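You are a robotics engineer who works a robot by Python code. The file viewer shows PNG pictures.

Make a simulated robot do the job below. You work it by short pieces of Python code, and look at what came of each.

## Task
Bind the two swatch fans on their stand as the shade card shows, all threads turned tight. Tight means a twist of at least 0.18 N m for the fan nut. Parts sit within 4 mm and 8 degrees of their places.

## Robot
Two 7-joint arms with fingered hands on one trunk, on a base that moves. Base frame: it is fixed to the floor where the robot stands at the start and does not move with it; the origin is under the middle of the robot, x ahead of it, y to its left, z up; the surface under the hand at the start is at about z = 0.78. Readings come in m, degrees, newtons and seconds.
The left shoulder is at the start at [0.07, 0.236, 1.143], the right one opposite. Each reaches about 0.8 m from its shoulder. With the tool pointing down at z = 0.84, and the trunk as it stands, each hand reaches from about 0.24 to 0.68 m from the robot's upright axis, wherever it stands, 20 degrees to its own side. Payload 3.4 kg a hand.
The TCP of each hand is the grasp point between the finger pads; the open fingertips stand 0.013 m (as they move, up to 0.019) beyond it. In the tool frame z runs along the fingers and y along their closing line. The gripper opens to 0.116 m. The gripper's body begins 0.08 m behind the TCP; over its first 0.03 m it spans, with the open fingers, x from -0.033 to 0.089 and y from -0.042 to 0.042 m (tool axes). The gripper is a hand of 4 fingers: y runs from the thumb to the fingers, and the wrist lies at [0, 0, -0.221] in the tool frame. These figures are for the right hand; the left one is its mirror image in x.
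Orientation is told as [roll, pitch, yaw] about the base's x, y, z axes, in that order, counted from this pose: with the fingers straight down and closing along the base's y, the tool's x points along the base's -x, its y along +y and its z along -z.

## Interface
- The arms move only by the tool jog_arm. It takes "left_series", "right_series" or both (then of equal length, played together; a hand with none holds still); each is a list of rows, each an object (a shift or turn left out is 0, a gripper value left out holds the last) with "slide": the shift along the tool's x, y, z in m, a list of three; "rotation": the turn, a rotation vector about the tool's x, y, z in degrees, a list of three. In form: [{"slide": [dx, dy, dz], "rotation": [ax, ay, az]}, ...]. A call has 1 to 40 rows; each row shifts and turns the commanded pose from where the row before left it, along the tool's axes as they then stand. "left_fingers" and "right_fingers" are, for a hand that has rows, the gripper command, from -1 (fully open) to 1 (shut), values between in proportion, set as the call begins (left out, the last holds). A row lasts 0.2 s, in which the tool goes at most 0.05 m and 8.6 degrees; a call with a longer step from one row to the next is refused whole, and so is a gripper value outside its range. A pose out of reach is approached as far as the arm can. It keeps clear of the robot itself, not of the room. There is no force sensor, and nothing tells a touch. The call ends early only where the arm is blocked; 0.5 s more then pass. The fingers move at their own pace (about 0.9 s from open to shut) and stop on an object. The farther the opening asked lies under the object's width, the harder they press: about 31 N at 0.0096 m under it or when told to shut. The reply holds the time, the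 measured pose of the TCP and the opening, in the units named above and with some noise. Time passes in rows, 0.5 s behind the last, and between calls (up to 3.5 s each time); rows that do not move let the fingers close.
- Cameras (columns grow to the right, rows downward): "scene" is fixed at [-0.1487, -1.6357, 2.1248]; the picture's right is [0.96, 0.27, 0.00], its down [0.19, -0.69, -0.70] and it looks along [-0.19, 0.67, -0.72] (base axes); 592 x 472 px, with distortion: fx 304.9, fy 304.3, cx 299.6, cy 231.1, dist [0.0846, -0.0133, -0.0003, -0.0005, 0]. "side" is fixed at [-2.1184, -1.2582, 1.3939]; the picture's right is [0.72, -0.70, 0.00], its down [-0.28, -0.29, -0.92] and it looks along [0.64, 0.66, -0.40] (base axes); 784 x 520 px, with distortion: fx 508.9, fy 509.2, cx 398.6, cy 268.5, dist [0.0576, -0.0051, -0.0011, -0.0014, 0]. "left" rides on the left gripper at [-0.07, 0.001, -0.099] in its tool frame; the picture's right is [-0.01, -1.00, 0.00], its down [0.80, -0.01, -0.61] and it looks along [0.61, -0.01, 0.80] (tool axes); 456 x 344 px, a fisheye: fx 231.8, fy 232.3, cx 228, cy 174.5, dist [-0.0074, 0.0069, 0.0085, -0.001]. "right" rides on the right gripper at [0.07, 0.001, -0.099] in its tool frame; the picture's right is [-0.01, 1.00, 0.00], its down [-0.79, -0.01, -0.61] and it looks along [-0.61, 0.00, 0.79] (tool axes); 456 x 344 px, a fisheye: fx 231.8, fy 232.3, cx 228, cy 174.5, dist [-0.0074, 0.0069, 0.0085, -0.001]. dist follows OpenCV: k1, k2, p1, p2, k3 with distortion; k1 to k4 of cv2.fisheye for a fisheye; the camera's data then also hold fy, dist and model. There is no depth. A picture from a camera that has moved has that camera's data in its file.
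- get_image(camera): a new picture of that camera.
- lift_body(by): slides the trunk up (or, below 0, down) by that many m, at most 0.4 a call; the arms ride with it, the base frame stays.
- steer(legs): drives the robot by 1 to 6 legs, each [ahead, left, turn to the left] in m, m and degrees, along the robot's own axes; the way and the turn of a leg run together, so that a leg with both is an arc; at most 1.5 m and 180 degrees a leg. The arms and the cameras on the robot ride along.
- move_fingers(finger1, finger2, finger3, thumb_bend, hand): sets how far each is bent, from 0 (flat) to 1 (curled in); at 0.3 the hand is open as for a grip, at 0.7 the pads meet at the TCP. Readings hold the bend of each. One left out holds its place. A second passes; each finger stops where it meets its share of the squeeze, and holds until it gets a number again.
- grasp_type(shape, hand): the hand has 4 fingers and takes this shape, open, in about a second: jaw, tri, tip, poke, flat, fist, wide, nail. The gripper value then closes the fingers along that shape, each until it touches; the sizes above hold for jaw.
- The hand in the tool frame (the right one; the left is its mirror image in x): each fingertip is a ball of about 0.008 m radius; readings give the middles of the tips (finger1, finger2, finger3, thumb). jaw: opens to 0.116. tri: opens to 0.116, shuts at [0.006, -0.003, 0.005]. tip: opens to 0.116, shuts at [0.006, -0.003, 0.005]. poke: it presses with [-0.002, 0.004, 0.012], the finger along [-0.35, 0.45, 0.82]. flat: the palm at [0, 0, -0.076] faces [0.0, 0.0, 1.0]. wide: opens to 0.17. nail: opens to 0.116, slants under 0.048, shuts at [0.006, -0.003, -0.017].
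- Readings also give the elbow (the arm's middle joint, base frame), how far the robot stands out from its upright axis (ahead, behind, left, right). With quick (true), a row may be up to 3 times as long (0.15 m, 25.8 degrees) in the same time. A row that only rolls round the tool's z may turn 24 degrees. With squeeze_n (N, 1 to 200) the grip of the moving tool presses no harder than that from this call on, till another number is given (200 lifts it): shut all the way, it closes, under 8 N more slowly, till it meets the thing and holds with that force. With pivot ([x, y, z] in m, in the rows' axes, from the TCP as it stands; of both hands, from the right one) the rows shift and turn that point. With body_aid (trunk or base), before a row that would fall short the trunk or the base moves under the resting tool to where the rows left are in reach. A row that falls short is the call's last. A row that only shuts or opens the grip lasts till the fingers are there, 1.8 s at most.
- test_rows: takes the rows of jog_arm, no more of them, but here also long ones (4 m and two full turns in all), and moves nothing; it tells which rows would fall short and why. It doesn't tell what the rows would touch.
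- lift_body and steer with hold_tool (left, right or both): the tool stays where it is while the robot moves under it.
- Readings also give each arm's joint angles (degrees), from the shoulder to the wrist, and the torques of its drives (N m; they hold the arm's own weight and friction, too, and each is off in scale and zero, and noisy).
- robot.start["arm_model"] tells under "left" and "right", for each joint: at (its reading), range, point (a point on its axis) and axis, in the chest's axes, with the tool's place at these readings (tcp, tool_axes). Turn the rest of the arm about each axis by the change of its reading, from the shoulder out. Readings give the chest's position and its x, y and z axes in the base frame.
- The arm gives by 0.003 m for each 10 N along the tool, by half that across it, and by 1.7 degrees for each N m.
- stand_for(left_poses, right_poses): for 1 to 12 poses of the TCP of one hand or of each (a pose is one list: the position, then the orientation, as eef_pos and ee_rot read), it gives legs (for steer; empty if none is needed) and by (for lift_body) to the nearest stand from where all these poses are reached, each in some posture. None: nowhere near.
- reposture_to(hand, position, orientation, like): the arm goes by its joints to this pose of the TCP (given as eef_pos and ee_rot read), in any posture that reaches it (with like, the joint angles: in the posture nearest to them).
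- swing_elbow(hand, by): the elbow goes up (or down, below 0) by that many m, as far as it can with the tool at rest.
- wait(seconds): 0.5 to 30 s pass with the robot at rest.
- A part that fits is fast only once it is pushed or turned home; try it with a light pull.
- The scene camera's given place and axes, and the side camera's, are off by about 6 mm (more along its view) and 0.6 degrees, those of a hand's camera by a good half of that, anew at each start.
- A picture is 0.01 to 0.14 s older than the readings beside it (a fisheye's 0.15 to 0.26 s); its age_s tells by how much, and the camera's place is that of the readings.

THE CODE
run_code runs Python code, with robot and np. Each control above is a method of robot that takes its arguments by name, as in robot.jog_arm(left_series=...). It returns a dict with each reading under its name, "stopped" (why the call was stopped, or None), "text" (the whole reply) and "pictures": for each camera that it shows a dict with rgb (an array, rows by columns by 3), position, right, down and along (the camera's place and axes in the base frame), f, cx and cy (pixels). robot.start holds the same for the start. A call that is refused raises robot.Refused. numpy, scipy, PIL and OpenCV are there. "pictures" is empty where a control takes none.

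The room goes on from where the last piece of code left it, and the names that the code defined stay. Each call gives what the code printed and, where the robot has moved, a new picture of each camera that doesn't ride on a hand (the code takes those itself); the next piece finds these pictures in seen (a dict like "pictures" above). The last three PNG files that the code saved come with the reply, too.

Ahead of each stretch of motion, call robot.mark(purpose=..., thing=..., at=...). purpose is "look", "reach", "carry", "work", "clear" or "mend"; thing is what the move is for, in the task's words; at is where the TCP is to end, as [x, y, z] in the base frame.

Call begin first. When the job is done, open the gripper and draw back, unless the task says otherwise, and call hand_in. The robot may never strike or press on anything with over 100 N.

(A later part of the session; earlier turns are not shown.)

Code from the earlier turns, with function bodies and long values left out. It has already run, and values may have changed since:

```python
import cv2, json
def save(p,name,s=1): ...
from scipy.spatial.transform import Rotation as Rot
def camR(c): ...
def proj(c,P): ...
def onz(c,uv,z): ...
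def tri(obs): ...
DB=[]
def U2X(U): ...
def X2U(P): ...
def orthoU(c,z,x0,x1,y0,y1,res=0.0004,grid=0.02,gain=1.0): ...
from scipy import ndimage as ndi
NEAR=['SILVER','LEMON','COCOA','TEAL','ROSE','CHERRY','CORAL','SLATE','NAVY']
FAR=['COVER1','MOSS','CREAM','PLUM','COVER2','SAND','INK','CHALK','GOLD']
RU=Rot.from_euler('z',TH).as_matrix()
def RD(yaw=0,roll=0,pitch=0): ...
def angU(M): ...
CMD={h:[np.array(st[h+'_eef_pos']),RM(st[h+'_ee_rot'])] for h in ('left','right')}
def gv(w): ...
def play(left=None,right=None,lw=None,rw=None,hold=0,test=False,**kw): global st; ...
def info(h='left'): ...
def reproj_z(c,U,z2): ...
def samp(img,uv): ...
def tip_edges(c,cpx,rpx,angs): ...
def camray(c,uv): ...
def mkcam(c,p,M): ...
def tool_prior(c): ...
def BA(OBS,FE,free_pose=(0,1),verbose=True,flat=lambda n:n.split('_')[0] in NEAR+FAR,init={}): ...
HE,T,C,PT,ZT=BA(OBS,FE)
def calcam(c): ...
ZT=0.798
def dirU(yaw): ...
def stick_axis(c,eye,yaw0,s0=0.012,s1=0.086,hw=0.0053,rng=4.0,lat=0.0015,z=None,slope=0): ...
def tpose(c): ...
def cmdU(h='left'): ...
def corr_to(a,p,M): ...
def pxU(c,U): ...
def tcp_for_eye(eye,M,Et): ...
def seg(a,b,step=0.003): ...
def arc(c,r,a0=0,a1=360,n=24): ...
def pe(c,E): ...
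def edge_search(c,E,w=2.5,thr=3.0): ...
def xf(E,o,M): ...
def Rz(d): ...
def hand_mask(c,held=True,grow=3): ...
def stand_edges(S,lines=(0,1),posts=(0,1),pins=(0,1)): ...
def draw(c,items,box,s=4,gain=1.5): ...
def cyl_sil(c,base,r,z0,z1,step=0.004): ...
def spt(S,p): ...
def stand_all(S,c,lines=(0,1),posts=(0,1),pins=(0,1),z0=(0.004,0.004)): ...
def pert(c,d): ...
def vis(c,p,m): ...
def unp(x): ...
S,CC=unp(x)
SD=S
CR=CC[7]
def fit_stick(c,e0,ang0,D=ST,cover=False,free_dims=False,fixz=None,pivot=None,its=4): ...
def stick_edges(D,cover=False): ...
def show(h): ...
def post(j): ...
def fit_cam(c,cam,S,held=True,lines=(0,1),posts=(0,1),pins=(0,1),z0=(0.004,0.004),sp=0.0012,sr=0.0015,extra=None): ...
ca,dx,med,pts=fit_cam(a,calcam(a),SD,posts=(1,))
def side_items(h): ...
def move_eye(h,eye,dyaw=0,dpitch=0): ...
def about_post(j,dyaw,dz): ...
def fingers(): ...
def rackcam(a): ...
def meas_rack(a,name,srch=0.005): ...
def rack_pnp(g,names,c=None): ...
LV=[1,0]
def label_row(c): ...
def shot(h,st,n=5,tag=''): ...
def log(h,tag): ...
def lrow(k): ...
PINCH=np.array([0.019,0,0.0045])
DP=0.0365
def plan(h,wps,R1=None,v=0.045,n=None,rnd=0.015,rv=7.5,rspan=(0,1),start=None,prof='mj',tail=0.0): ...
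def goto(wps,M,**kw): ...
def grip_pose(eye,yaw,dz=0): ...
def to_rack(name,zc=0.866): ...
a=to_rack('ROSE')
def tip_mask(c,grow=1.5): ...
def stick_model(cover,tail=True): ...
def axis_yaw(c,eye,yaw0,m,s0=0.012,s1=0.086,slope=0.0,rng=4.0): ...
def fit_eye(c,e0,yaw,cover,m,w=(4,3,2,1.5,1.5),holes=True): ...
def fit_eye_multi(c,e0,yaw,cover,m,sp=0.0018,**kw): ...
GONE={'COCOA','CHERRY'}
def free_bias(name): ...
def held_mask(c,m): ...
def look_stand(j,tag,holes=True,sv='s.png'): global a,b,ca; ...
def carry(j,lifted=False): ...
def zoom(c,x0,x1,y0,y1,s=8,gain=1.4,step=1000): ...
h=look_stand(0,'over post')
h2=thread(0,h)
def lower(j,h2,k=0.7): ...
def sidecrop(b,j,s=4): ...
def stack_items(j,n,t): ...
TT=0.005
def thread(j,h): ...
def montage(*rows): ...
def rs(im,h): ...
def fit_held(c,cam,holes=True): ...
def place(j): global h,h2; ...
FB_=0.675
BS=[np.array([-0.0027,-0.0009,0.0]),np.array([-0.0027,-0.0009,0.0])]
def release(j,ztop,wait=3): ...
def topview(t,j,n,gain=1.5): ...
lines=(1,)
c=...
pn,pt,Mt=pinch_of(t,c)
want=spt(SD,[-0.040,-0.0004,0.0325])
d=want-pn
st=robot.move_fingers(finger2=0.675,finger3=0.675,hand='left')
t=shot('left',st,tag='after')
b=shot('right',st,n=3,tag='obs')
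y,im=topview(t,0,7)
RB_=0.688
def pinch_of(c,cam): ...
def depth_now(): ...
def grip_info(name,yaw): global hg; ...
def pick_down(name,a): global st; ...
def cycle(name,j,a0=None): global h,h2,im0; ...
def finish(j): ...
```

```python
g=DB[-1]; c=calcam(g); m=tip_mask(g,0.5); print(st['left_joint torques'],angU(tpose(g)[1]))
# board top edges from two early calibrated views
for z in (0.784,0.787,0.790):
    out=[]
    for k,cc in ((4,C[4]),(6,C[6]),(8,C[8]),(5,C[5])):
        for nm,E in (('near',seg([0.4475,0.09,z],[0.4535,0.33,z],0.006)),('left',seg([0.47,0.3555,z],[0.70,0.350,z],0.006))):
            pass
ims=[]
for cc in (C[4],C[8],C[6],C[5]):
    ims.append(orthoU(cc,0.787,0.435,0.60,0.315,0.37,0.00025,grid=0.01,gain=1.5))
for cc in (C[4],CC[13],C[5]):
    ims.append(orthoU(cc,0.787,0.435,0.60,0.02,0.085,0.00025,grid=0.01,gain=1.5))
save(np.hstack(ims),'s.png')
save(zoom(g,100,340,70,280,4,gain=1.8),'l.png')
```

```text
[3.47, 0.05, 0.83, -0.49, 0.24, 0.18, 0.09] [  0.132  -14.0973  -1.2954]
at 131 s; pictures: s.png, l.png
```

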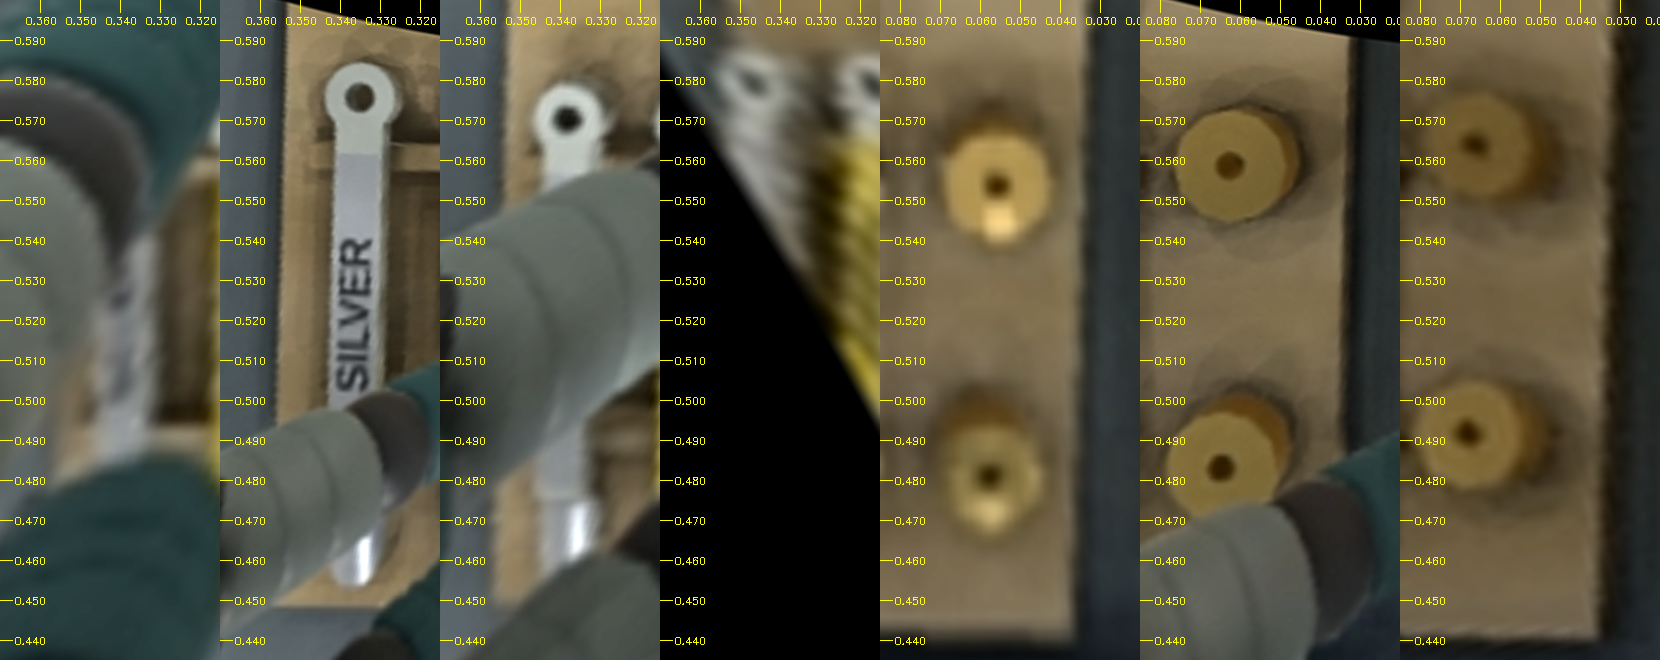

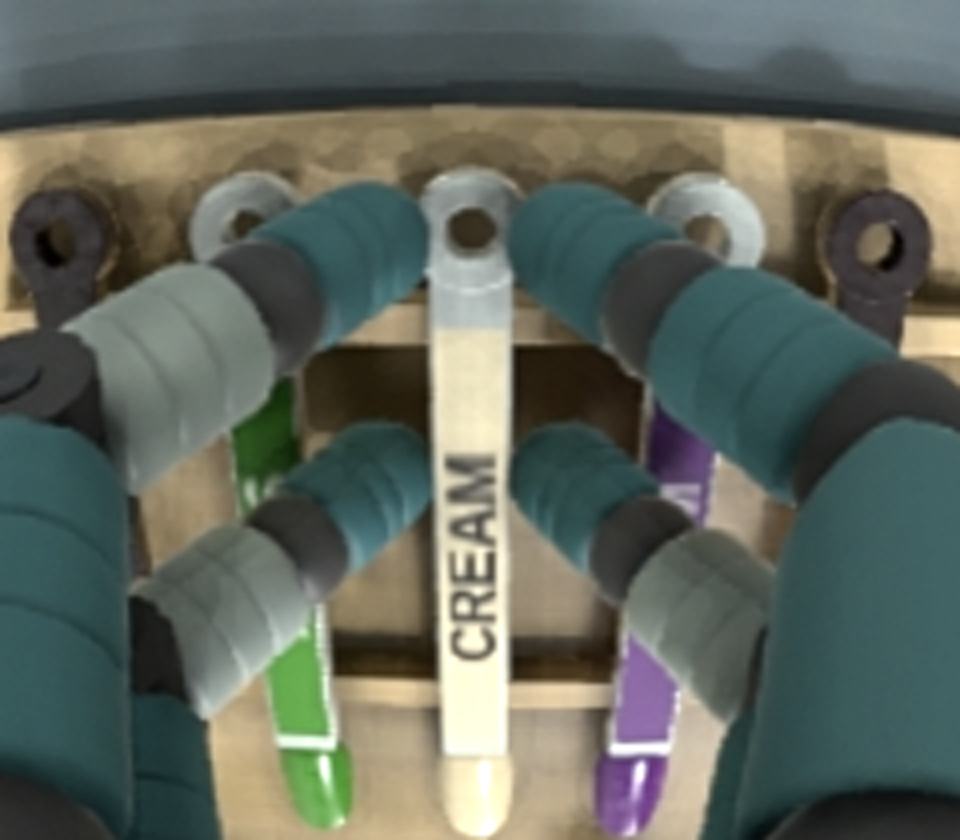

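```python
SS=np.arange(0.008,0.100,0.00025)
def profile(c,eye,up,yaw,m):
    M=Rot.from_euler('xyz',[0,-up,yaw],degrees=True).as_matrix()
    P=np.stack(np.broadcast_arrays(-SS[:,None],np.linspace(-0.0032,0.0032,9)[None],0.0),-1)@M.T+eye
    uv=proj(c,U2X(P)).astype(np.float32); im=cv2.remap(c['rgb'].astype(np.float32),uv[...,0],uv[...,1],cv2.INTER_LINEAR)
    ok=cv2.remap(m,uv[...,0],uv[...,1],cv2.INTER_NEAREST)==0
    return ndi.gaussian_filter1d(np.log(im+25),2.5,axis=0,order=1)*ok[...,None]
def best_up(c,eye_of,yaw,m,ref,rng=(-14,9)):
    ups=np.arange(rng[0],rng[1],0.2); sc=[]
    for u in ups:
        p=profile(c,eye_of(u),u,yaw,m); sc.append((p*ref).sum()/np.sqrt((p*p).sum()*(ref*ref).sum()))
    i=int(np.argmax(sc)); return ups[i],sc[i]
def rack_tilt(name,yaw,ref,tag='tilt'):
    cover='COVER' in name
    g=shot('left',st,tag=tag+' '+name); c=calcam(g); m=tip_mask(g,0.5); pn,pt,Mt=pinch_of(g,c)
    e,rm,sc,pts=fit_eye_multi(c,np.r_[(pn+DP*dirU(yaw))[:2],ZT-0.0007],yaw,cover,m,sp=0.0012); px=proj(c,U2X(e))
    eye_of=lambda u:X2U(onz(c,px,ZT+0.011*np.sin(np.radians(min(u,0)))))
    up,ncc=best_up(c,eye_of,yaw,m,ref); e=eye_of(up); y2=axis_yaw(c,e,yaw,m,slope=np.tan(np.radians(up)))
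    M=Rot.from_euler('xyz',[0,-up,y2],degrees=True).as_matrix(); dv=M.T@(e-pn)
    r=dict(d=dv[0],depth=dv[2],up=up,ncc=ncc,Et=Mt.T@U2X(e-pt),yaw=y2,hyaw=angU(Mt)[2],hp=angU(Mt)[1],name=name,ref=ref,rm=rm,sc=sc)
    print('tilt %.1f (ncc %.2f) d %.1f depth %.1f yaw %.1f (hand %.1f, pitch %.1f) fit %.2f sc %.0f zerr %.1f'%(up,ncc,dv[0]*1e3,dv[2]*1e3,y2,r['hyaw'],r['hp'],rm,sc,(pt[2]-cmdU()[2])*1e3),(r['Et']*1e3).round(1),fingers())
    r['img']=draw(g,[(pts,(0,255,0)),(proj(c,U2X(seg([-0.09,-0.005,0],[-0.09,0.005,0],.001)[:,:3]@M.T+e)),(255,0,0))],(150,290,95,275),2.75,gain=2.2 if cover else 1.5)
    return r
def pitch_about_pinch(dp,dz=0):
    p,M=CMD['left']; o=p+M@PINCH; Rm=RU@Rot.from_euler('y',dp,degrees=True).as_matrix()@RU.T
    return X2U(o+Rm@(p-o))+[0,0,dz],Rm@M
ah=[k for k in DB if k['tag']=='hover CREAM'][-1]; c=calcam(ah); m=tip_mask(ah)
e,rm,sc,pts=fit_eye_multi(c,PT['CREAM'],-1.4,False,m); REF=profile(c,e,0,-1.5,m)
r=rack_tilt('CREAM',-1.5,REF)
robot.mark(purpose='reach',thing='CREAM swatch',at=list(map(float,U2X(cmdU()+[0,0,0.006]))))
goto([cmdU()+[0,0,0.0068]],CMD['left'][1],n=2,prof='ss')
st=robot.move_fingers(finger2=0.655,finger3=0.655,hand='left')
pc,Mc=pitch_about_pinch(4.0); goto([pc],Mc,n=3,prof='ss',hold=1)
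r=rack_tilt('CREAM',-1.5,REF); save(r['img'],'s.png',1.3)
```

```text
tilt -0.2 (ncc 0.96) d 36.1 depth 0.2 yaw -1.5 (hand -1.3, pitch -14.1) fit 0.19 sc 29 zerr 8.3 [-16.   -0.1  12.9] [[12.8, 4.5], [12.7, 4.1], [-13.2, 3.4], [-12.4, 5.5]]
tilt -7.2 (ncc 0.68) d 36.3 depth 4.0 yaw -2.7 (hand -1.6, pitch -10.3) fit 0.29 sc 23 zerr 1.9 [-16.8  -0.   12.3] [[12.8, 4.5], [12.6, 5.5], [-12.7, 5.0], [-12.4, 5.5]]
at 134 s; pictures: scene, side, s.png
```

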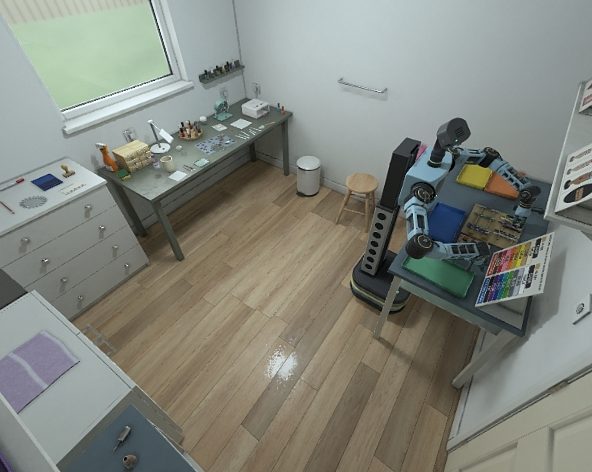

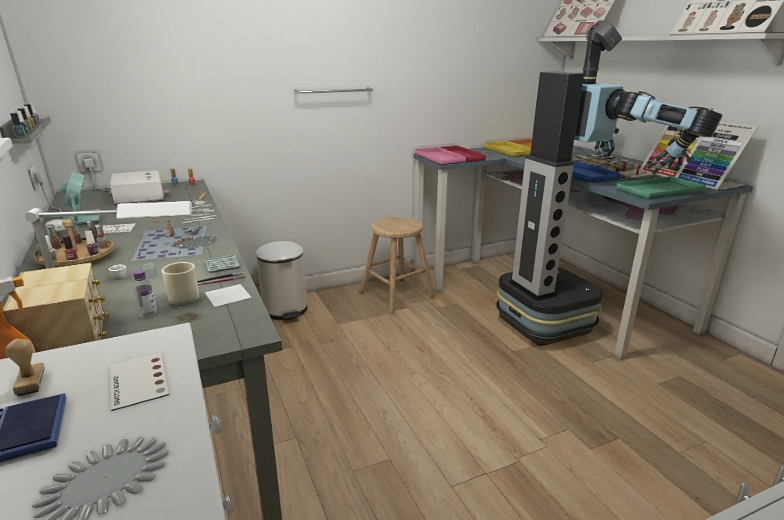

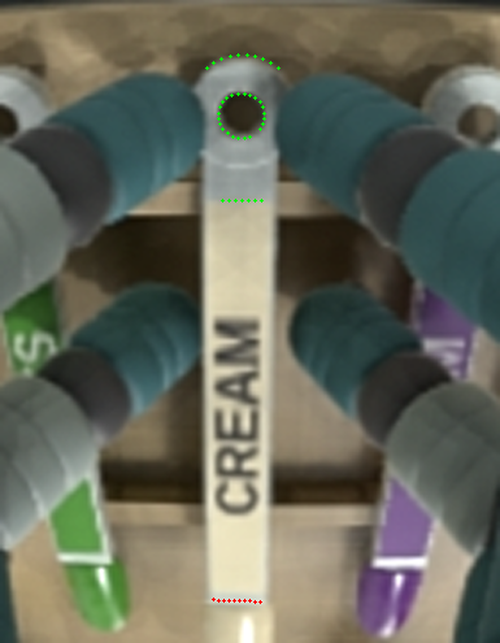

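```python
RB_=0.686
def fit_held(c,cam,holes=True):
    cover='COVER' in hg['name']; pn,pt,Mt=pinch_of(c,cam); m=tip_mask(c,0.5)
    e0=pt+X2U(Mt@hg.get('Et2',hg['Et'])); yaw=hg['yaw']-hg['hyaw']+angU(Mt)[2]
    e,rm,sc,pts=fit_eye_multi(cam,e0,yaw,cover,m,sp=0.001,holes=holes,w=(3,2,1.5,1.5))
    up,ncc=best_up(cam,lambda u:e,yaw,m,hg['ref'],rng=(-7,10)); y2=axis_yaw(cam,e,yaw,m,slope=np.tan(np.radians(up)),rng=3)
    M=Rot.from_euler('xyz',[0,-up,y2],degrees=True).as_matrix(); dv=M.T@(e-pn)
    if holes: hg['Et2']=Mt.T@U2X(e-pt)
    return dict(eye=e,d=dv[0],depth=dv[2],up=up,ncc=ncc,yaw=y2,med=rm,sc=sc,Et=Mt.T@U2X(e-pt),tcp=pt,Mt=Mt,pts=(pts,))
def look_stand(j,tag,holes=True,sv='s.png'):
    global a,b,ca
    a=shot('left',st,tag=tag); b=shot('right',st,n=3,tag='obs')
    lines=tuple(k for k in (0,1) if LV[k]==0); z0=tuple(min(0.004+0.005*LV[k],0.044) for k in (0,1))
    ca,dx,med,pts=fit_cam(a,pert(calcam(a),np.r_[U2X(np.array([-0.002,0.0,0])),0,0,0]),SD,posts=(1-j,),lines=lines,z0=z0)
    h=fit_held(a,ca,holes); gain=2.4 if 'COVER' in hg['name'] else 1.5
    print(' cam %.2f n %d'%(med,len(pts[1])),'| depth %.1f up %.1f (%.2f) yaw %.1f med %.2f sc %.0f'%(h['depth']*1e3,h['up'],h['ncc'],h['yaw'],h['med'],h['sc']),'| eye-post',((h['eye']-post(j))*1000).round(1),'true-cmd',((h['tcp']-cmdU())*1e3).round(1),fingers())
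    pp=proj(ca,U2X(arc(post(j)-[0,0,0.0007],0.0025,n=16)[:,:3])); y=int(side_items(h)[0][0][:,1].mean())
    h['img']=np.hstack([np.vstack([draw(b,side_items(h),(165,305,y-26,y+14),4)[::-1],draw(a,[(pts[1],(0,255,255)),(h['pts'][0],(0,255,0))],(0,448,40,280),1.25)[:260]]),draw(a,[(h['pts'][0],(0,255,0)),(pp,(255,0,255))],(188,248,97,167),6,gain)])
    if sv: save(h['img'],sv)
    h['cmed']=med
    return h
def carry(j):
    dy=SD['yaw']-0.3-hg['yaw']; dp=hg['up']+0.5
    M=Rz(dy)@RU@Rot.from_euler('y',dp,degrees=True).as_matrix()@RU.T@CMD['left'][1]; Mtrue=RD(hg['hyaw']+dy,0.1,hg['hp']+dp)
    tgt=tcp_for_eye(post(j)+[0,0,0.0095],Mtrue,hg['Et'])-BS[j]; c0=cmdU()
    robot.mark(purpose='carry',thing=hg['name'].rstrip('12')+' swatch',at=list(map(float,U2X(tgt-[0,0,0.0675-TT*(LV[j]+1)]))))
    zc=tgt[2]+(0.008 if j==0 else 0.011); d=tgt-c0; d[2]=0; d/=np.linalg.norm(d)
    goto([c0+[0,0,0.03],np.r_[(c0+d*0.035)[:2],zc],np.r_[tgt[:2],zc],tgt],M,rnd=0.02,rspan=(0.08,0.8),prof='tail',hold=2)
def lower(j,h2,k=0.7):
    pn,pt,Mt=pinch_of(a,ca)
    dz=h2['eye'][2]-(SD['z']+TT*(LV[j]+1)+0.0005); dz=min(dz,pn[2]-(SD['z']+0.0115))
    dy=float(np.clip(SD['yaw']+0.5-h2['yaw0'],-2,2)); dy=dy if abs(dy)>0.4 else 0
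    off=np.clip(post(j)-h2['eye'],-0.001,0.001)*k; off[2]=0
    c0=cmdU(); pc,Mc=about_post(j,dy,-dz)
    play(plan('left',[c0+off-[0,0,0.1*dz],c0+off-[0,0,0.6*dz],pc+off],Mc,v=0.012,n=max(3,int(np.ceil(dz/0.008))),prof='ss',rspan=(0.6,1),rnd=0.003),hold=0)
    b=shot('right',st,n=3,tag='obs'); print(' down err',((X2U(st['left_eef_pos'])-cmdU())*1000).round(1),end='')
    return sidecrop(b,j)
def close_rear(name,yaw,ref):
    global st,hg
    st=robot.move_fingers(finger2=RB_,finger3=RB_,hand='left')
    hg=rack_tilt(name,yaw,ref,'grip'); GONE.add(name)
    return hg['img']
im0=close_rear('CREAM',-2.0,REF)
assert 0.0015<hg['depth']<0.0055
o=place(0)
```

```text
tilt -8.8 (ncc 0.89) d 36.9 depth 3.5 yaw -2.4 (hand -1.6, pitch -10.3) fit 0.39 sc 19 zerr 2.4 [-17.    1.1  13.2] [[12.8, 4.5], [14.6, 4.1], [-10.0, 4.3], [-12.4, 5.5]]
 cam 0.30 n 92 | depth 5.6 up -3.2 (0.23) yaw 1.4 med 0.43 sc 14 | eye-post [ 0.6 -2.2  9.8] true-cmd [-3.1 -1.1  0.3] [[12.5, 4.7], [11.4, 4.0], [-8.9, 5.3], [-12.4, 5.5]]
 cam 0.23 n 93 | depth 4.7 up -2.2 (0.16) yaw -2.4 med 0.38 sc 19 | eye-post [-0.9 -0.7  6.2] true-cmd [-3.1  0.9 -0.4] [[12.5, 4.7], [11.4, 4.0], [-8.9, 5.3], [-12.4, 5.5]]
 cam 0.27 n 108 | depth 0.4 up 4.8 (0.10) yaw 0.3 med 0.54 sc 8 | eye-post [-2.2 -4.  -3.8] true-cmd [-3.4 -0.8  0.8] [[12.5, 4.7], [11.4, 4.0], [-8.9, 5.3], [-12.4, 5.5]]
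Traceback (most recent call last):
  File "code57", line 46, in <module>
    o=place(0)
  File "code49", line 31, in place
    if not ok: save(montage(h['img'],h2['img']),'s.png'); raise RuntimeError('check the threading')
                                                          ^^^^^^^^^^^^^^^^^^^^^^^^^^^^^^^^^^^^^^^^^
RuntimeError: check the threading
at 142 s; pictures: scene, side, s.png
```

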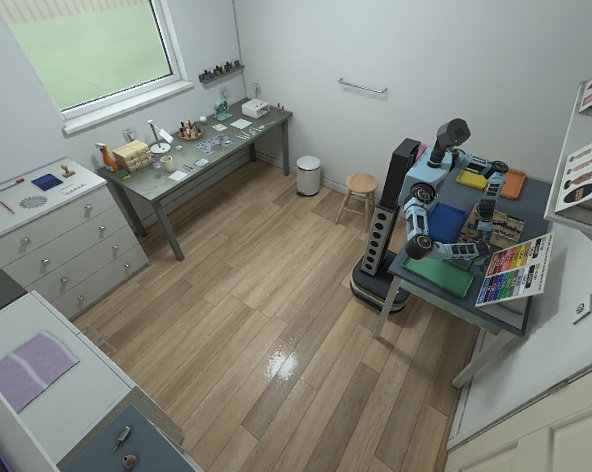

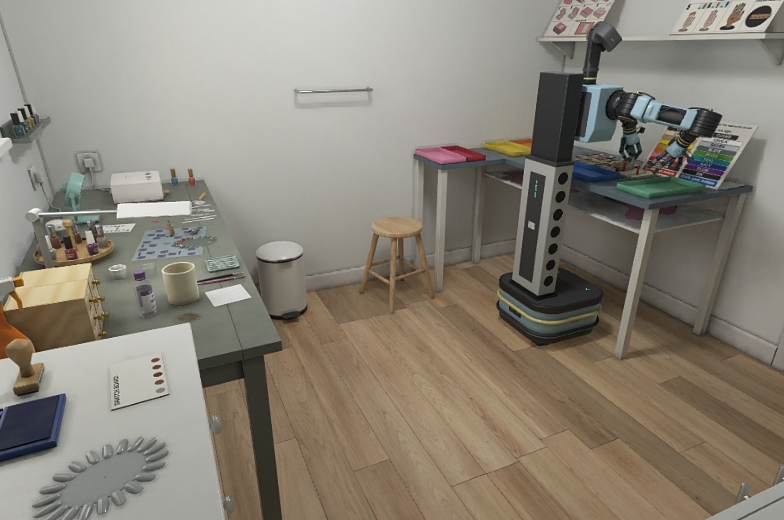

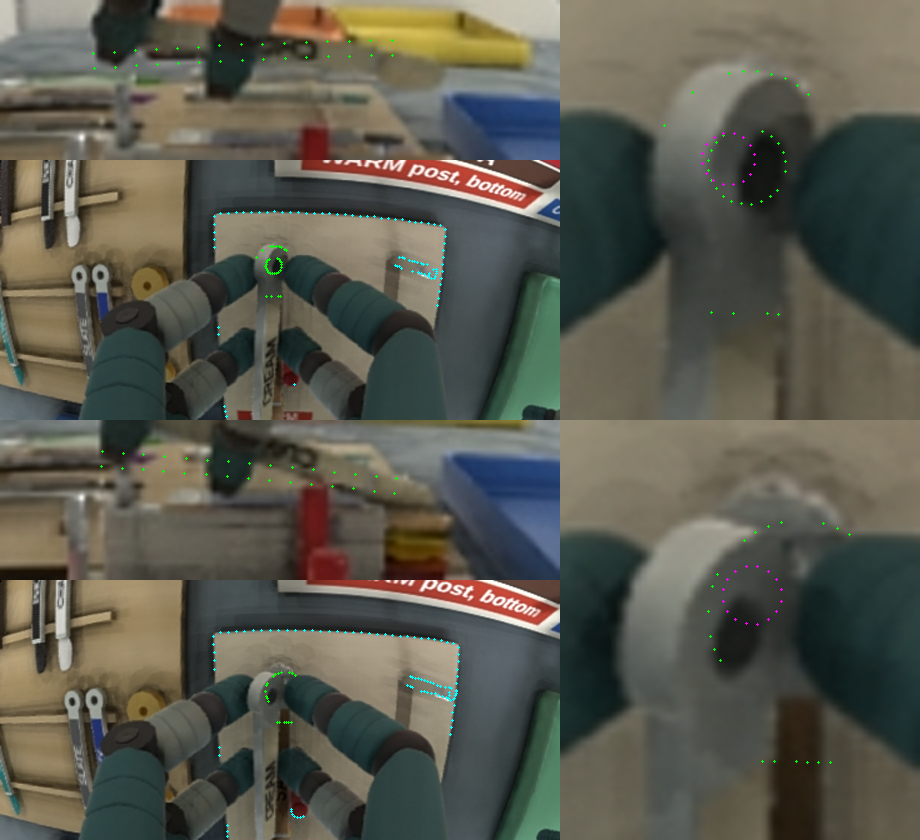

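```python
g=shot('left',st,n=8,tag='mishap'); b=shot('right',st,n=8,tag='obs')
ov=[k for k in DB if k['tag'] in('over post','over post 2')][-2:]; gr=[k for k in DB if k['tag']=='grip CREAM'][-1]
save(np.hstack([zoom(k,170,270,90,290,4,gain=1.8) for k in (gr,ov[0],g)]),'l.png')
save(np.ascontiguousarray(zoom(b,175,290,195,255,11,gain=1.8)[::-1]),'r.png'); info(); print(fingers())
```

```text
t 142.2 left U [ 0.5615 -0.029   0.853 ] ang [  0.5 -18.5  -0.2] err mm [-0.4  0.1 -0.6] w 0.0097 bend [0.67, 0.68, 0.69, 0.67]
[[12.5, 4.7], [11.4, 4.0], [-8.9, 5.3], [-12.4, 5.5]]
at 142 s; pictures: l.png, r.png
```

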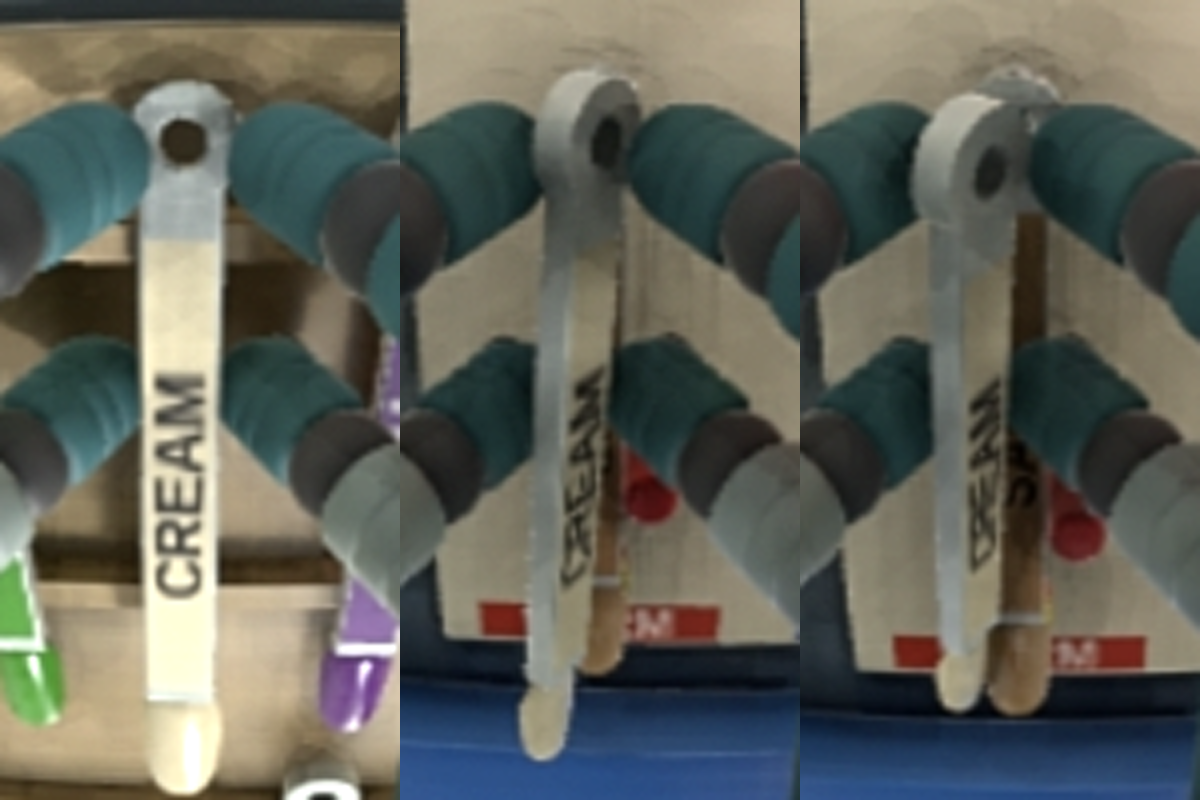

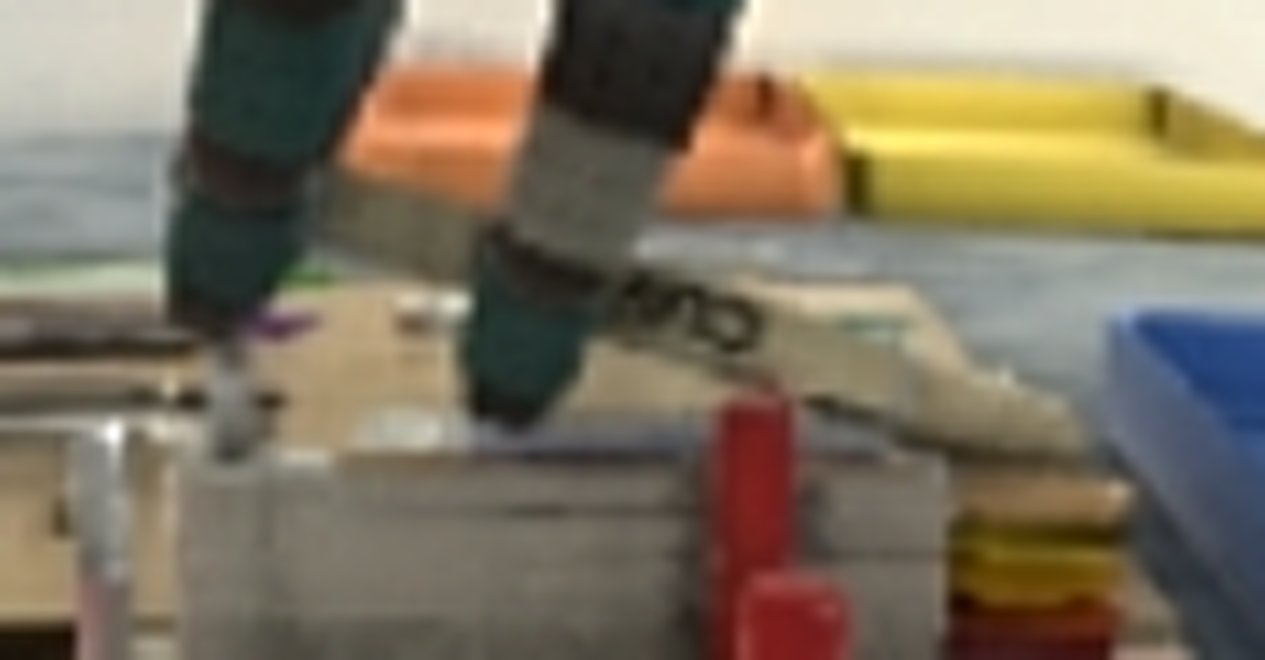

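```python
robot.mark(purpose='mend',thing='CREAM swatch',at=list(map(float,U2X([0.553,0.186,0.805]))))
pc,Mc=pitch_about_pinch(5.0,dz=0.018)
goto([pc],Mc,n=8,prof='mj',rspan=(0.3,1),hold=1)
g=shot('left',st,tag='mishap'); b=shot('right',st,tag='obs')
save(np.hstack([zoom(g,170,270,90,290,3,gain=1.8),np.ascontiguousarray(zoom(b,175,290,195,270,8,gain=1.8)[::-1])]),'r.png'); info(); print(fingers())
```

```text
t 144.4 left U [ 0.5621 -0.0281  0.8699] ang [  0.2 -13.7  -0.2] err mm [-0.6  1.  -0.2] w 0.0097 bend [0.67, 0.68, 0.69, 0.67]
[[12.5, 4.7], [11.4, 4.0], [-8.9, 5.3], [-12.4, 5.5]]
at 144 s; pictures: scene, side, r.png
```

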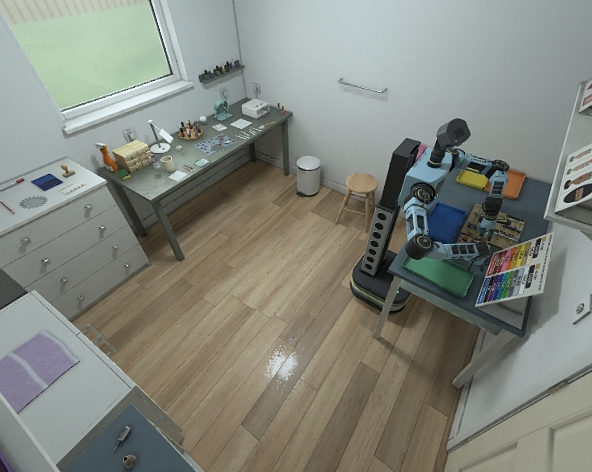

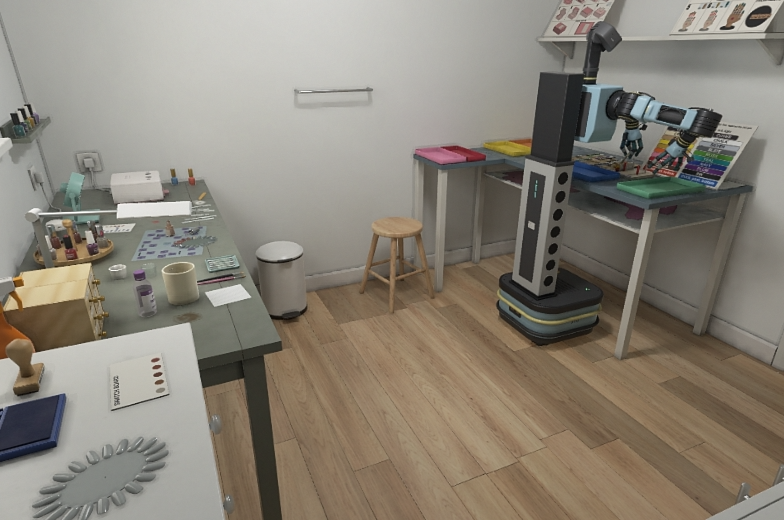

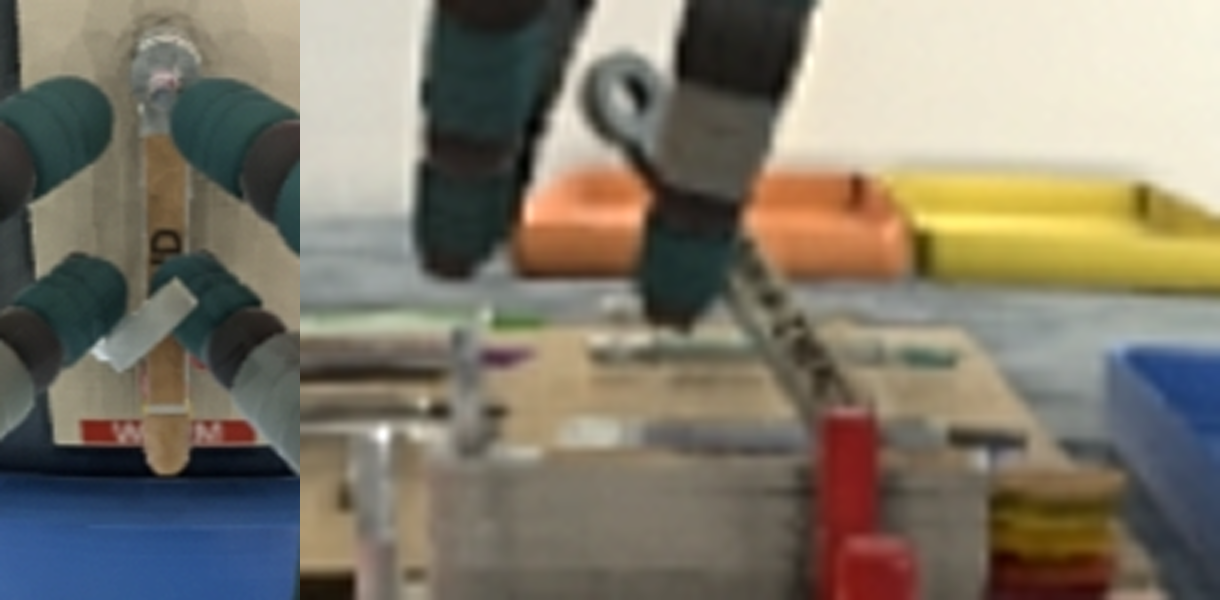

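```python
def stand_cam(t,j=0,held=True):
    lines=tuple(k for k in (0,1) if LV[k]==0); z0=tuple(min(0.004+0.005*LV[k],0.044) for k in (0,1))
    return fit_cam(t,pert(calcam(t),np.r_[U2X(np.array([-0.002,0,0])),0,0,0]),SD,posts=(1-j,),lines=lines,z0=z0,held=held)[0]
cg=stand_cam(g); cb=mkcam(b,CR['position'],camR(CR))
P,er=tri([(cg,(219.0,197.3)),(cb,(215.6,257.9))]); ring=X2U(P); print(ring,er)
def tipsU(g,cg):
    Mt=camR(cg)@HE['left'][1].T; pt=cg['position']-Mt@HE['left'][0]; return X2U(pt+g['tips']@Mt.T)
print(tipsU(g,cg),X2U(cg['position']))
def wire(o,M,cover=False):
    P=[arc([0,0,z],0.008,-135,135,n=14)[:,:3] for z in (0.0025,-0.0025)]+[arc([0,0,0.0025],0.0034,n=8)[:,:3]]
    P+=[seg([-0.006,y,z],[-0.09,y,z],0.006)[:,:3] for y in (0.0055,-0.0055) for z in (0.0025,-0.0025)]+[np.array([[-0.113,0,0]])]
    return np.vstack(P)@M.T+o
def SM(roll,up,yaw): return Rot.from_euler('xyz',[roll,-up,yaw],degrees=True).as_matrix()
save(np.hstack([zoom(g,185,255,165,235,8,gain=2),np.ascontiguousarray(zoom(b,195,275,200,270,8,gain=1.8)[::-1])]),'r.png')
sc_=seen['scene']; save(np.hstack([zoom(sc_,455,505,215,265,12),rs(zoom(seen['side'],605,665,140,185,12),600)]),'s.png')
```

```text
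[ 0.5517 -0.0299  0.8886] [array([ 0., -0.]), array([0., 0.])]
[[ 0.5787 -0.0157  0.8705]
 [ 0.5418 -0.0167  0.8622]
 [ 0.5416 -0.037   0.8609]
 [ 0.5777 -0.0406  0.8695]] [ 0.6043 -0.0336  0.9807]
at 144 s; pictures: r.png, s.png
```

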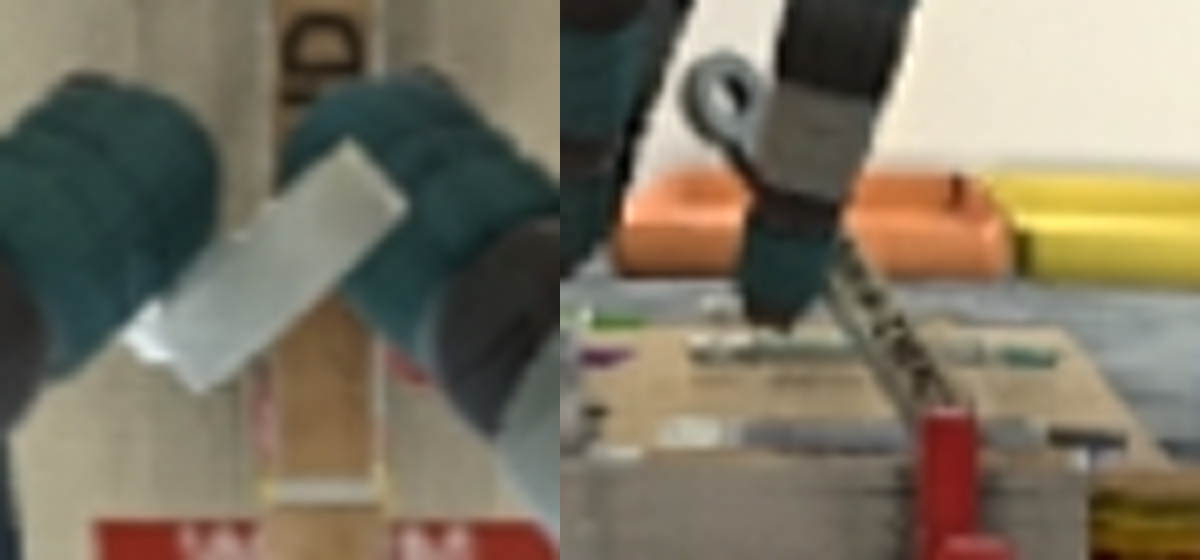

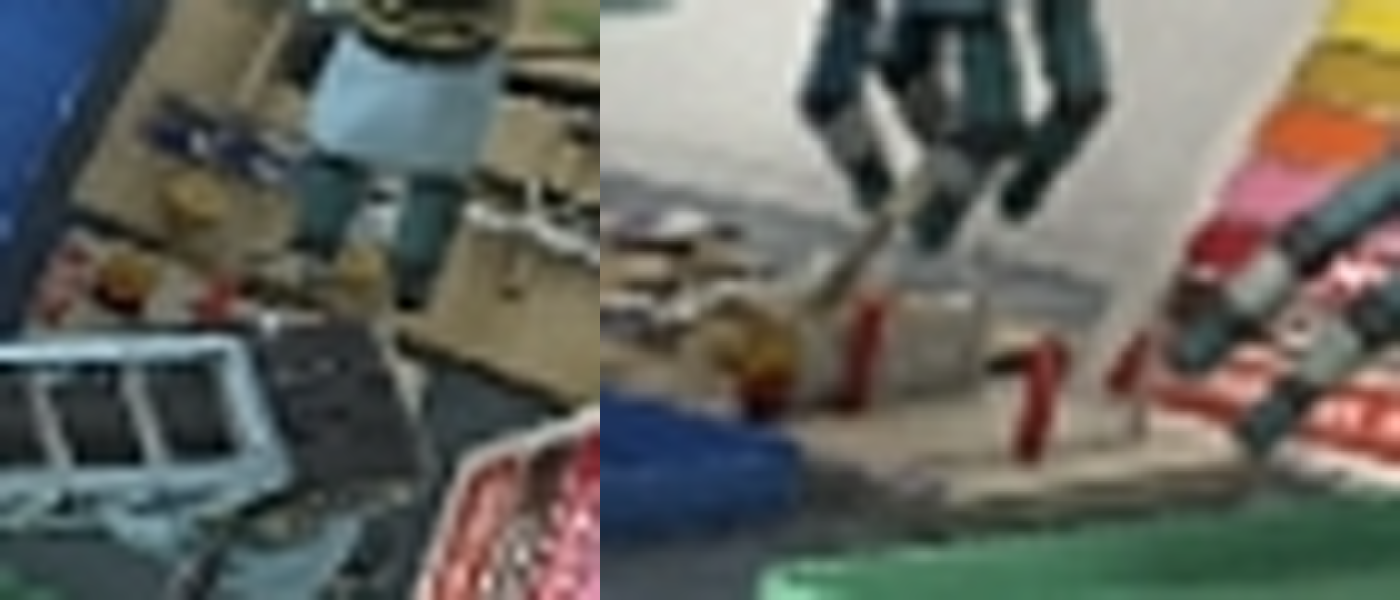

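```python
def pose_at(Pv,pitch,roll=0,yaw=0):
    M=RD(yaw,roll,pitch); return np.array(Pv)-X2U(M@PINCH),M
tu=tipsU(g,cg); V0=(tu[1]+tu[2])/2; Vc=X2U(CMD['left'][0]+CMD['left'][1]@PINCH); print(V0,Vc,angU(CMD['left'][1]))
def vpath(dV,dp,n,droll=0,dyaw=0):
    "rows that shift the rear pinch point by dV and turn the hand about it"
    from scipy.special import betainc
    p,M=CMD['left']; o=p+M@PINCH; rv=Rot.from_matrix(RU@Rot.from_euler('yxz',[dp,droll,dyaw],degrees=True).as_matrix()@RU.T).as_rotvec(); out=[]
    for f in betainc(2.5,2.5,np.arange(1,n+1)/n):
        M2=Rot.from_rotvec(rv*f).as_matrix()@M; out.append((o+U2X(np.array(dV))*f-M2@PINCH,M2))
    return out
print(play(vpath([-0.004,0,-0.0075],-56,16),test=True)['text'][:600])
```

```text
[ 0.5417 -0.0268  0.8616] [ 0.5453 -0.029   0.8612] [  0.1051 -13.6985  -0.1482]
every row is in reach
left fingertips at the last pose, as now bent (base frame): [[0.517, -0.201, 0.889], [0.503, -0.197, 0.854], [0.497, -0.216, 0.853], [0.508, -0.223, 0.888]]
at 144 s; pictures: scene, side
```

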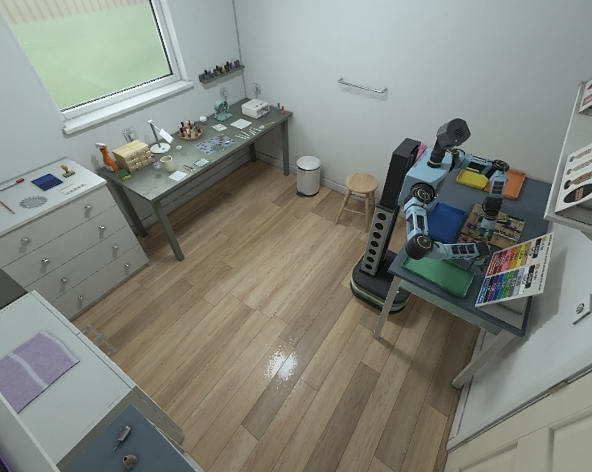

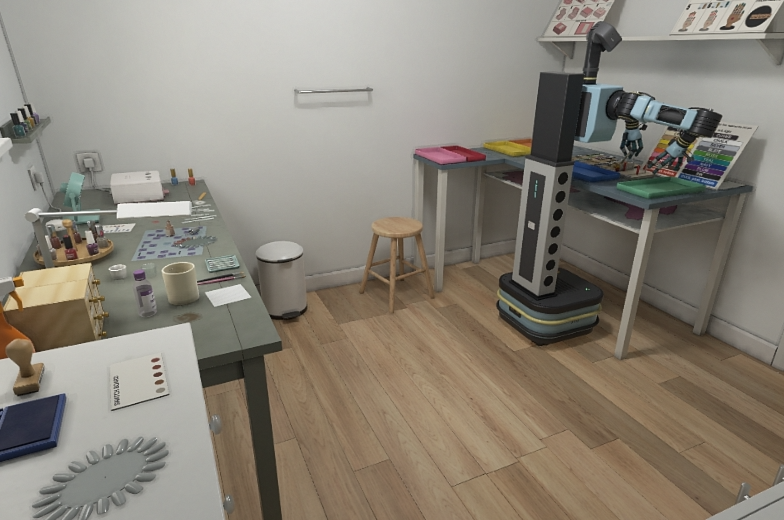

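```python
robot.mark(purpose='mend',thing='CREAM swatch',at=[0.51,-0.21,0.87])
st=robot.move_fingers(finger1=0.6,thumb_bend=0.6,hand='left'); print(fingers())
play(vpath([-0.004,0.0005,-0.0075],-36,13),hold=1); info(); print(fingers())
def mishap_view(box=(160,280,60,280)):
    global g,b,cg,cb
    g=shot('left',st,tag='mishap'); b=shot('right',st,tag='obs'); cg=pert(calcam(g),np.r_[U2X(np.array([-0.0025,0,0])),0,0,0]); cb=mkcam(b,CR['position'],camR(CR))
    print(tipsU(g,cg))
    save(np.hstack([rs(zoom(g,*box,3,gain=1.8),680),np.ascontiguousarray(zoom(b,185,295,190,275,8,gain=1.8)[::-1])]),'r.png')
mishap_view()
```

```text
[[22.4, 4.8], [11.4, 4.0], [-8.9, 5.3], [-23.1, 5.1]]
t 148.2 left U [ 0.5484 -0.0279  0.8699] ang [  0.5 -49.6  -0.4] err mm [-1.8  0.7 -1.2] w 0.0301 bend [0.6, 0.68, 0.69, 0.6]
[[22.4, 4.8], [11.4, 4.0], [-8.9, 5.3], [-23.1, 5.1]]
[[ 0.5614 -0.0056  0.8803]
 [ 0.5367 -0.0164  0.8526]
 [ 0.5374 -0.0367  0.8513]
 [ 0.5617 -0.0511  0.88  ]]
at 148 s; pictures: scene, side, r.png
```

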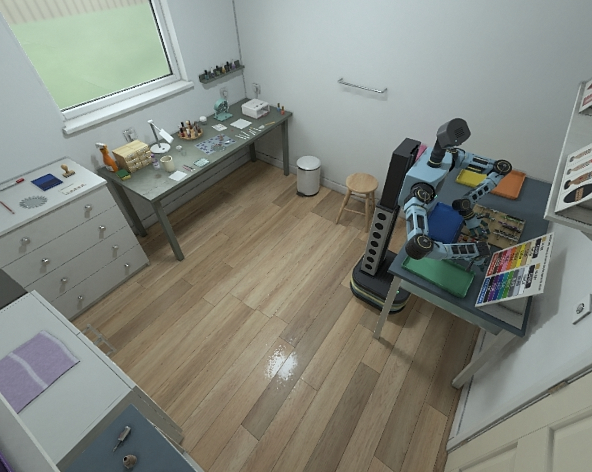

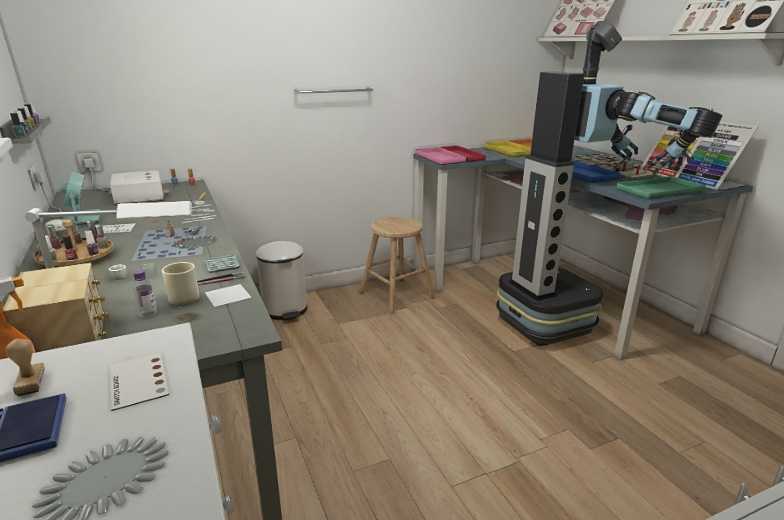

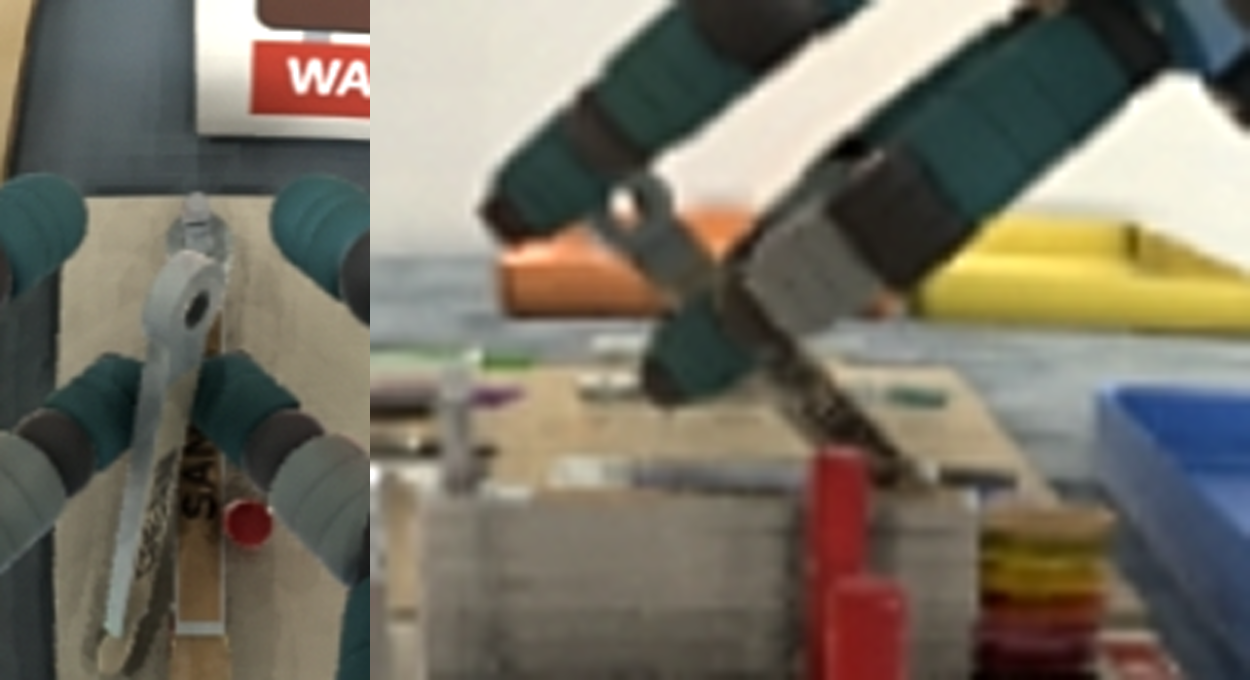

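```python
P,er=tri([(cg,(219.6,157.7)),(cb,(217.3,247.8))]); ring=X2U(P); tail=X2U(onz(cg,(195.5,277.5),0.7935)); print(ring,er,tail,np.linalg.norm(ring-tail))
ax=(ring-tail)/np.linalg.norm(ring-tail); print('elev',np.degrees(np.arcsin(ax[2])),'yaw',np.degrees(np.arctan2(ax[1],ax[0])))
Mt=camR(cg)@HE['left'][1].T; pt=cg['position']-Mt@HE['left'][0]
print('ring in tool',Mt.T@(U2X(ring)-pt)*1e3,'axis in tool',Mt.T@U2X(ax))
W=wire(ring,SM(58,np.degrees(np.arcsin(ax[2])),np.degrees(np.arctan2(ax[1],ax[0]))))
save(np.hstack([draw(g,[(proj(cg,U2X(W)),(0,255,0))],(170,260,125,290),4,1.8),np.ascontiguousarray(draw(b,[(proj(cb,U2X(W)),(0,255,0))],(195,285,195,261),10,1.8)[::-1])]),'r.png')
```

```text
[ 0.5494 -0.0296  0.8749] [array([ 0., -0.]), array([ 0., -0.])] [ 0.4706 -0.0074  0.7935] 0.11541983020570576
elev 44.831309954768024 yaw -15.741660532243749
ring in tool [-6.4383 -1.657  -0.8599] axis in tool [-0.9802 -0.1882  0.0612]
at 148 s; pictures: r.png
```

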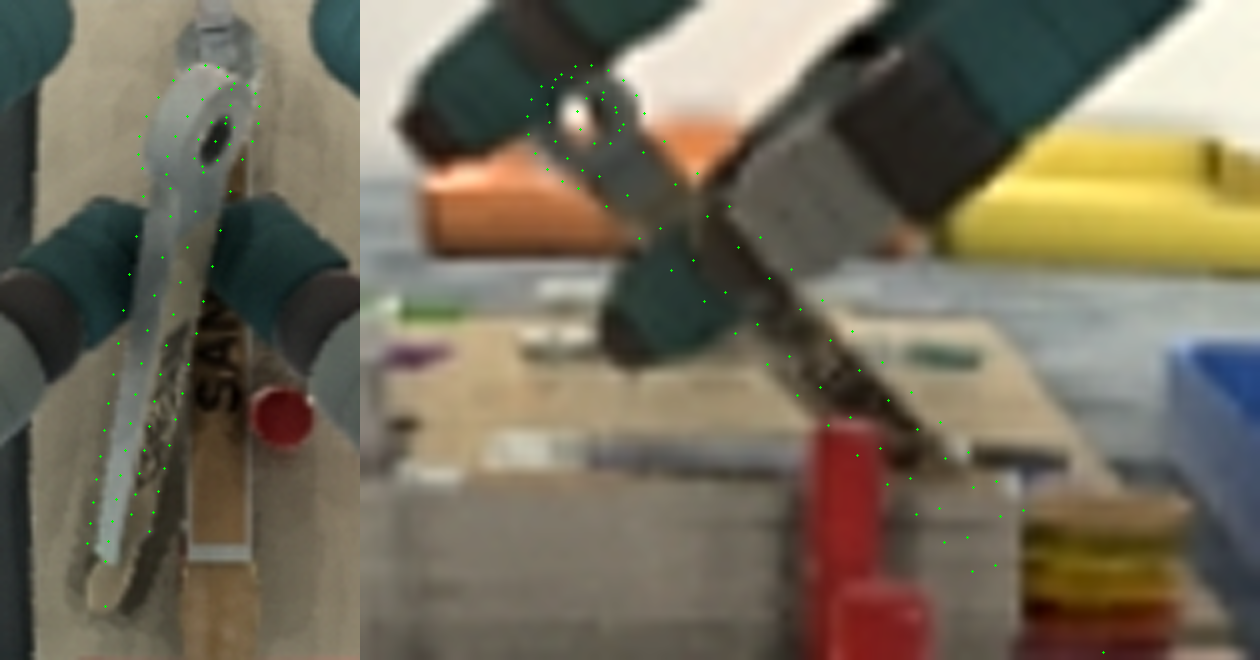

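```python
from scipy.special import betainc
def Vnow():
    t=tipsU(g,cg); return (t[1]+t[2])/2
def sph(v): R=np.linalg.norm(v); return np.array([R,np.degrees(np.arcsin(v[2]/R)),np.degrees(np.arctan2(v[1],v[0]))])
def unsph(s): e,z=np.radians(s[1:]); return s[0]*np.array([np.cos(e)*np.cos(z),np.cos(e)*np.sin(z),np.sin(e)])
def arc_move(tail,s1,n,dp=0):
    V=Vnow(); s0=sph(V-tail); print('from',s0,'to',s1); p,M=CMD['left']; o=p+M@PINCH; out=[]
    for f in betainc(2.5,2.5,np.arange(1,n+1)/n):
        M2=RU@Rot.from_euler('y',dp*f,degrees=True).as_matrix()@RU.T@M
        out.append((o+U2X(tail+unsph(s0+(np.array(s1)-s0)*f)-V)-M2@PINCH,M2))
    return out
play(arc_move(tail,[0.0855,70,-7],12),hold=1); mishap_view((160,280,90,290))
```

```text
from [  0.0905  40.1946 -16.0981] to [0.0855, 70, -7]
[[ 0.5263  0.0105  0.904 ]
 [ 0.5016 -0.0003  0.8763]
 [ 0.5023 -0.0206  0.875 ]
 [ 0.5267 -0.035   0.9037]]
at 151 s; pictures: scene, side, r.png
```

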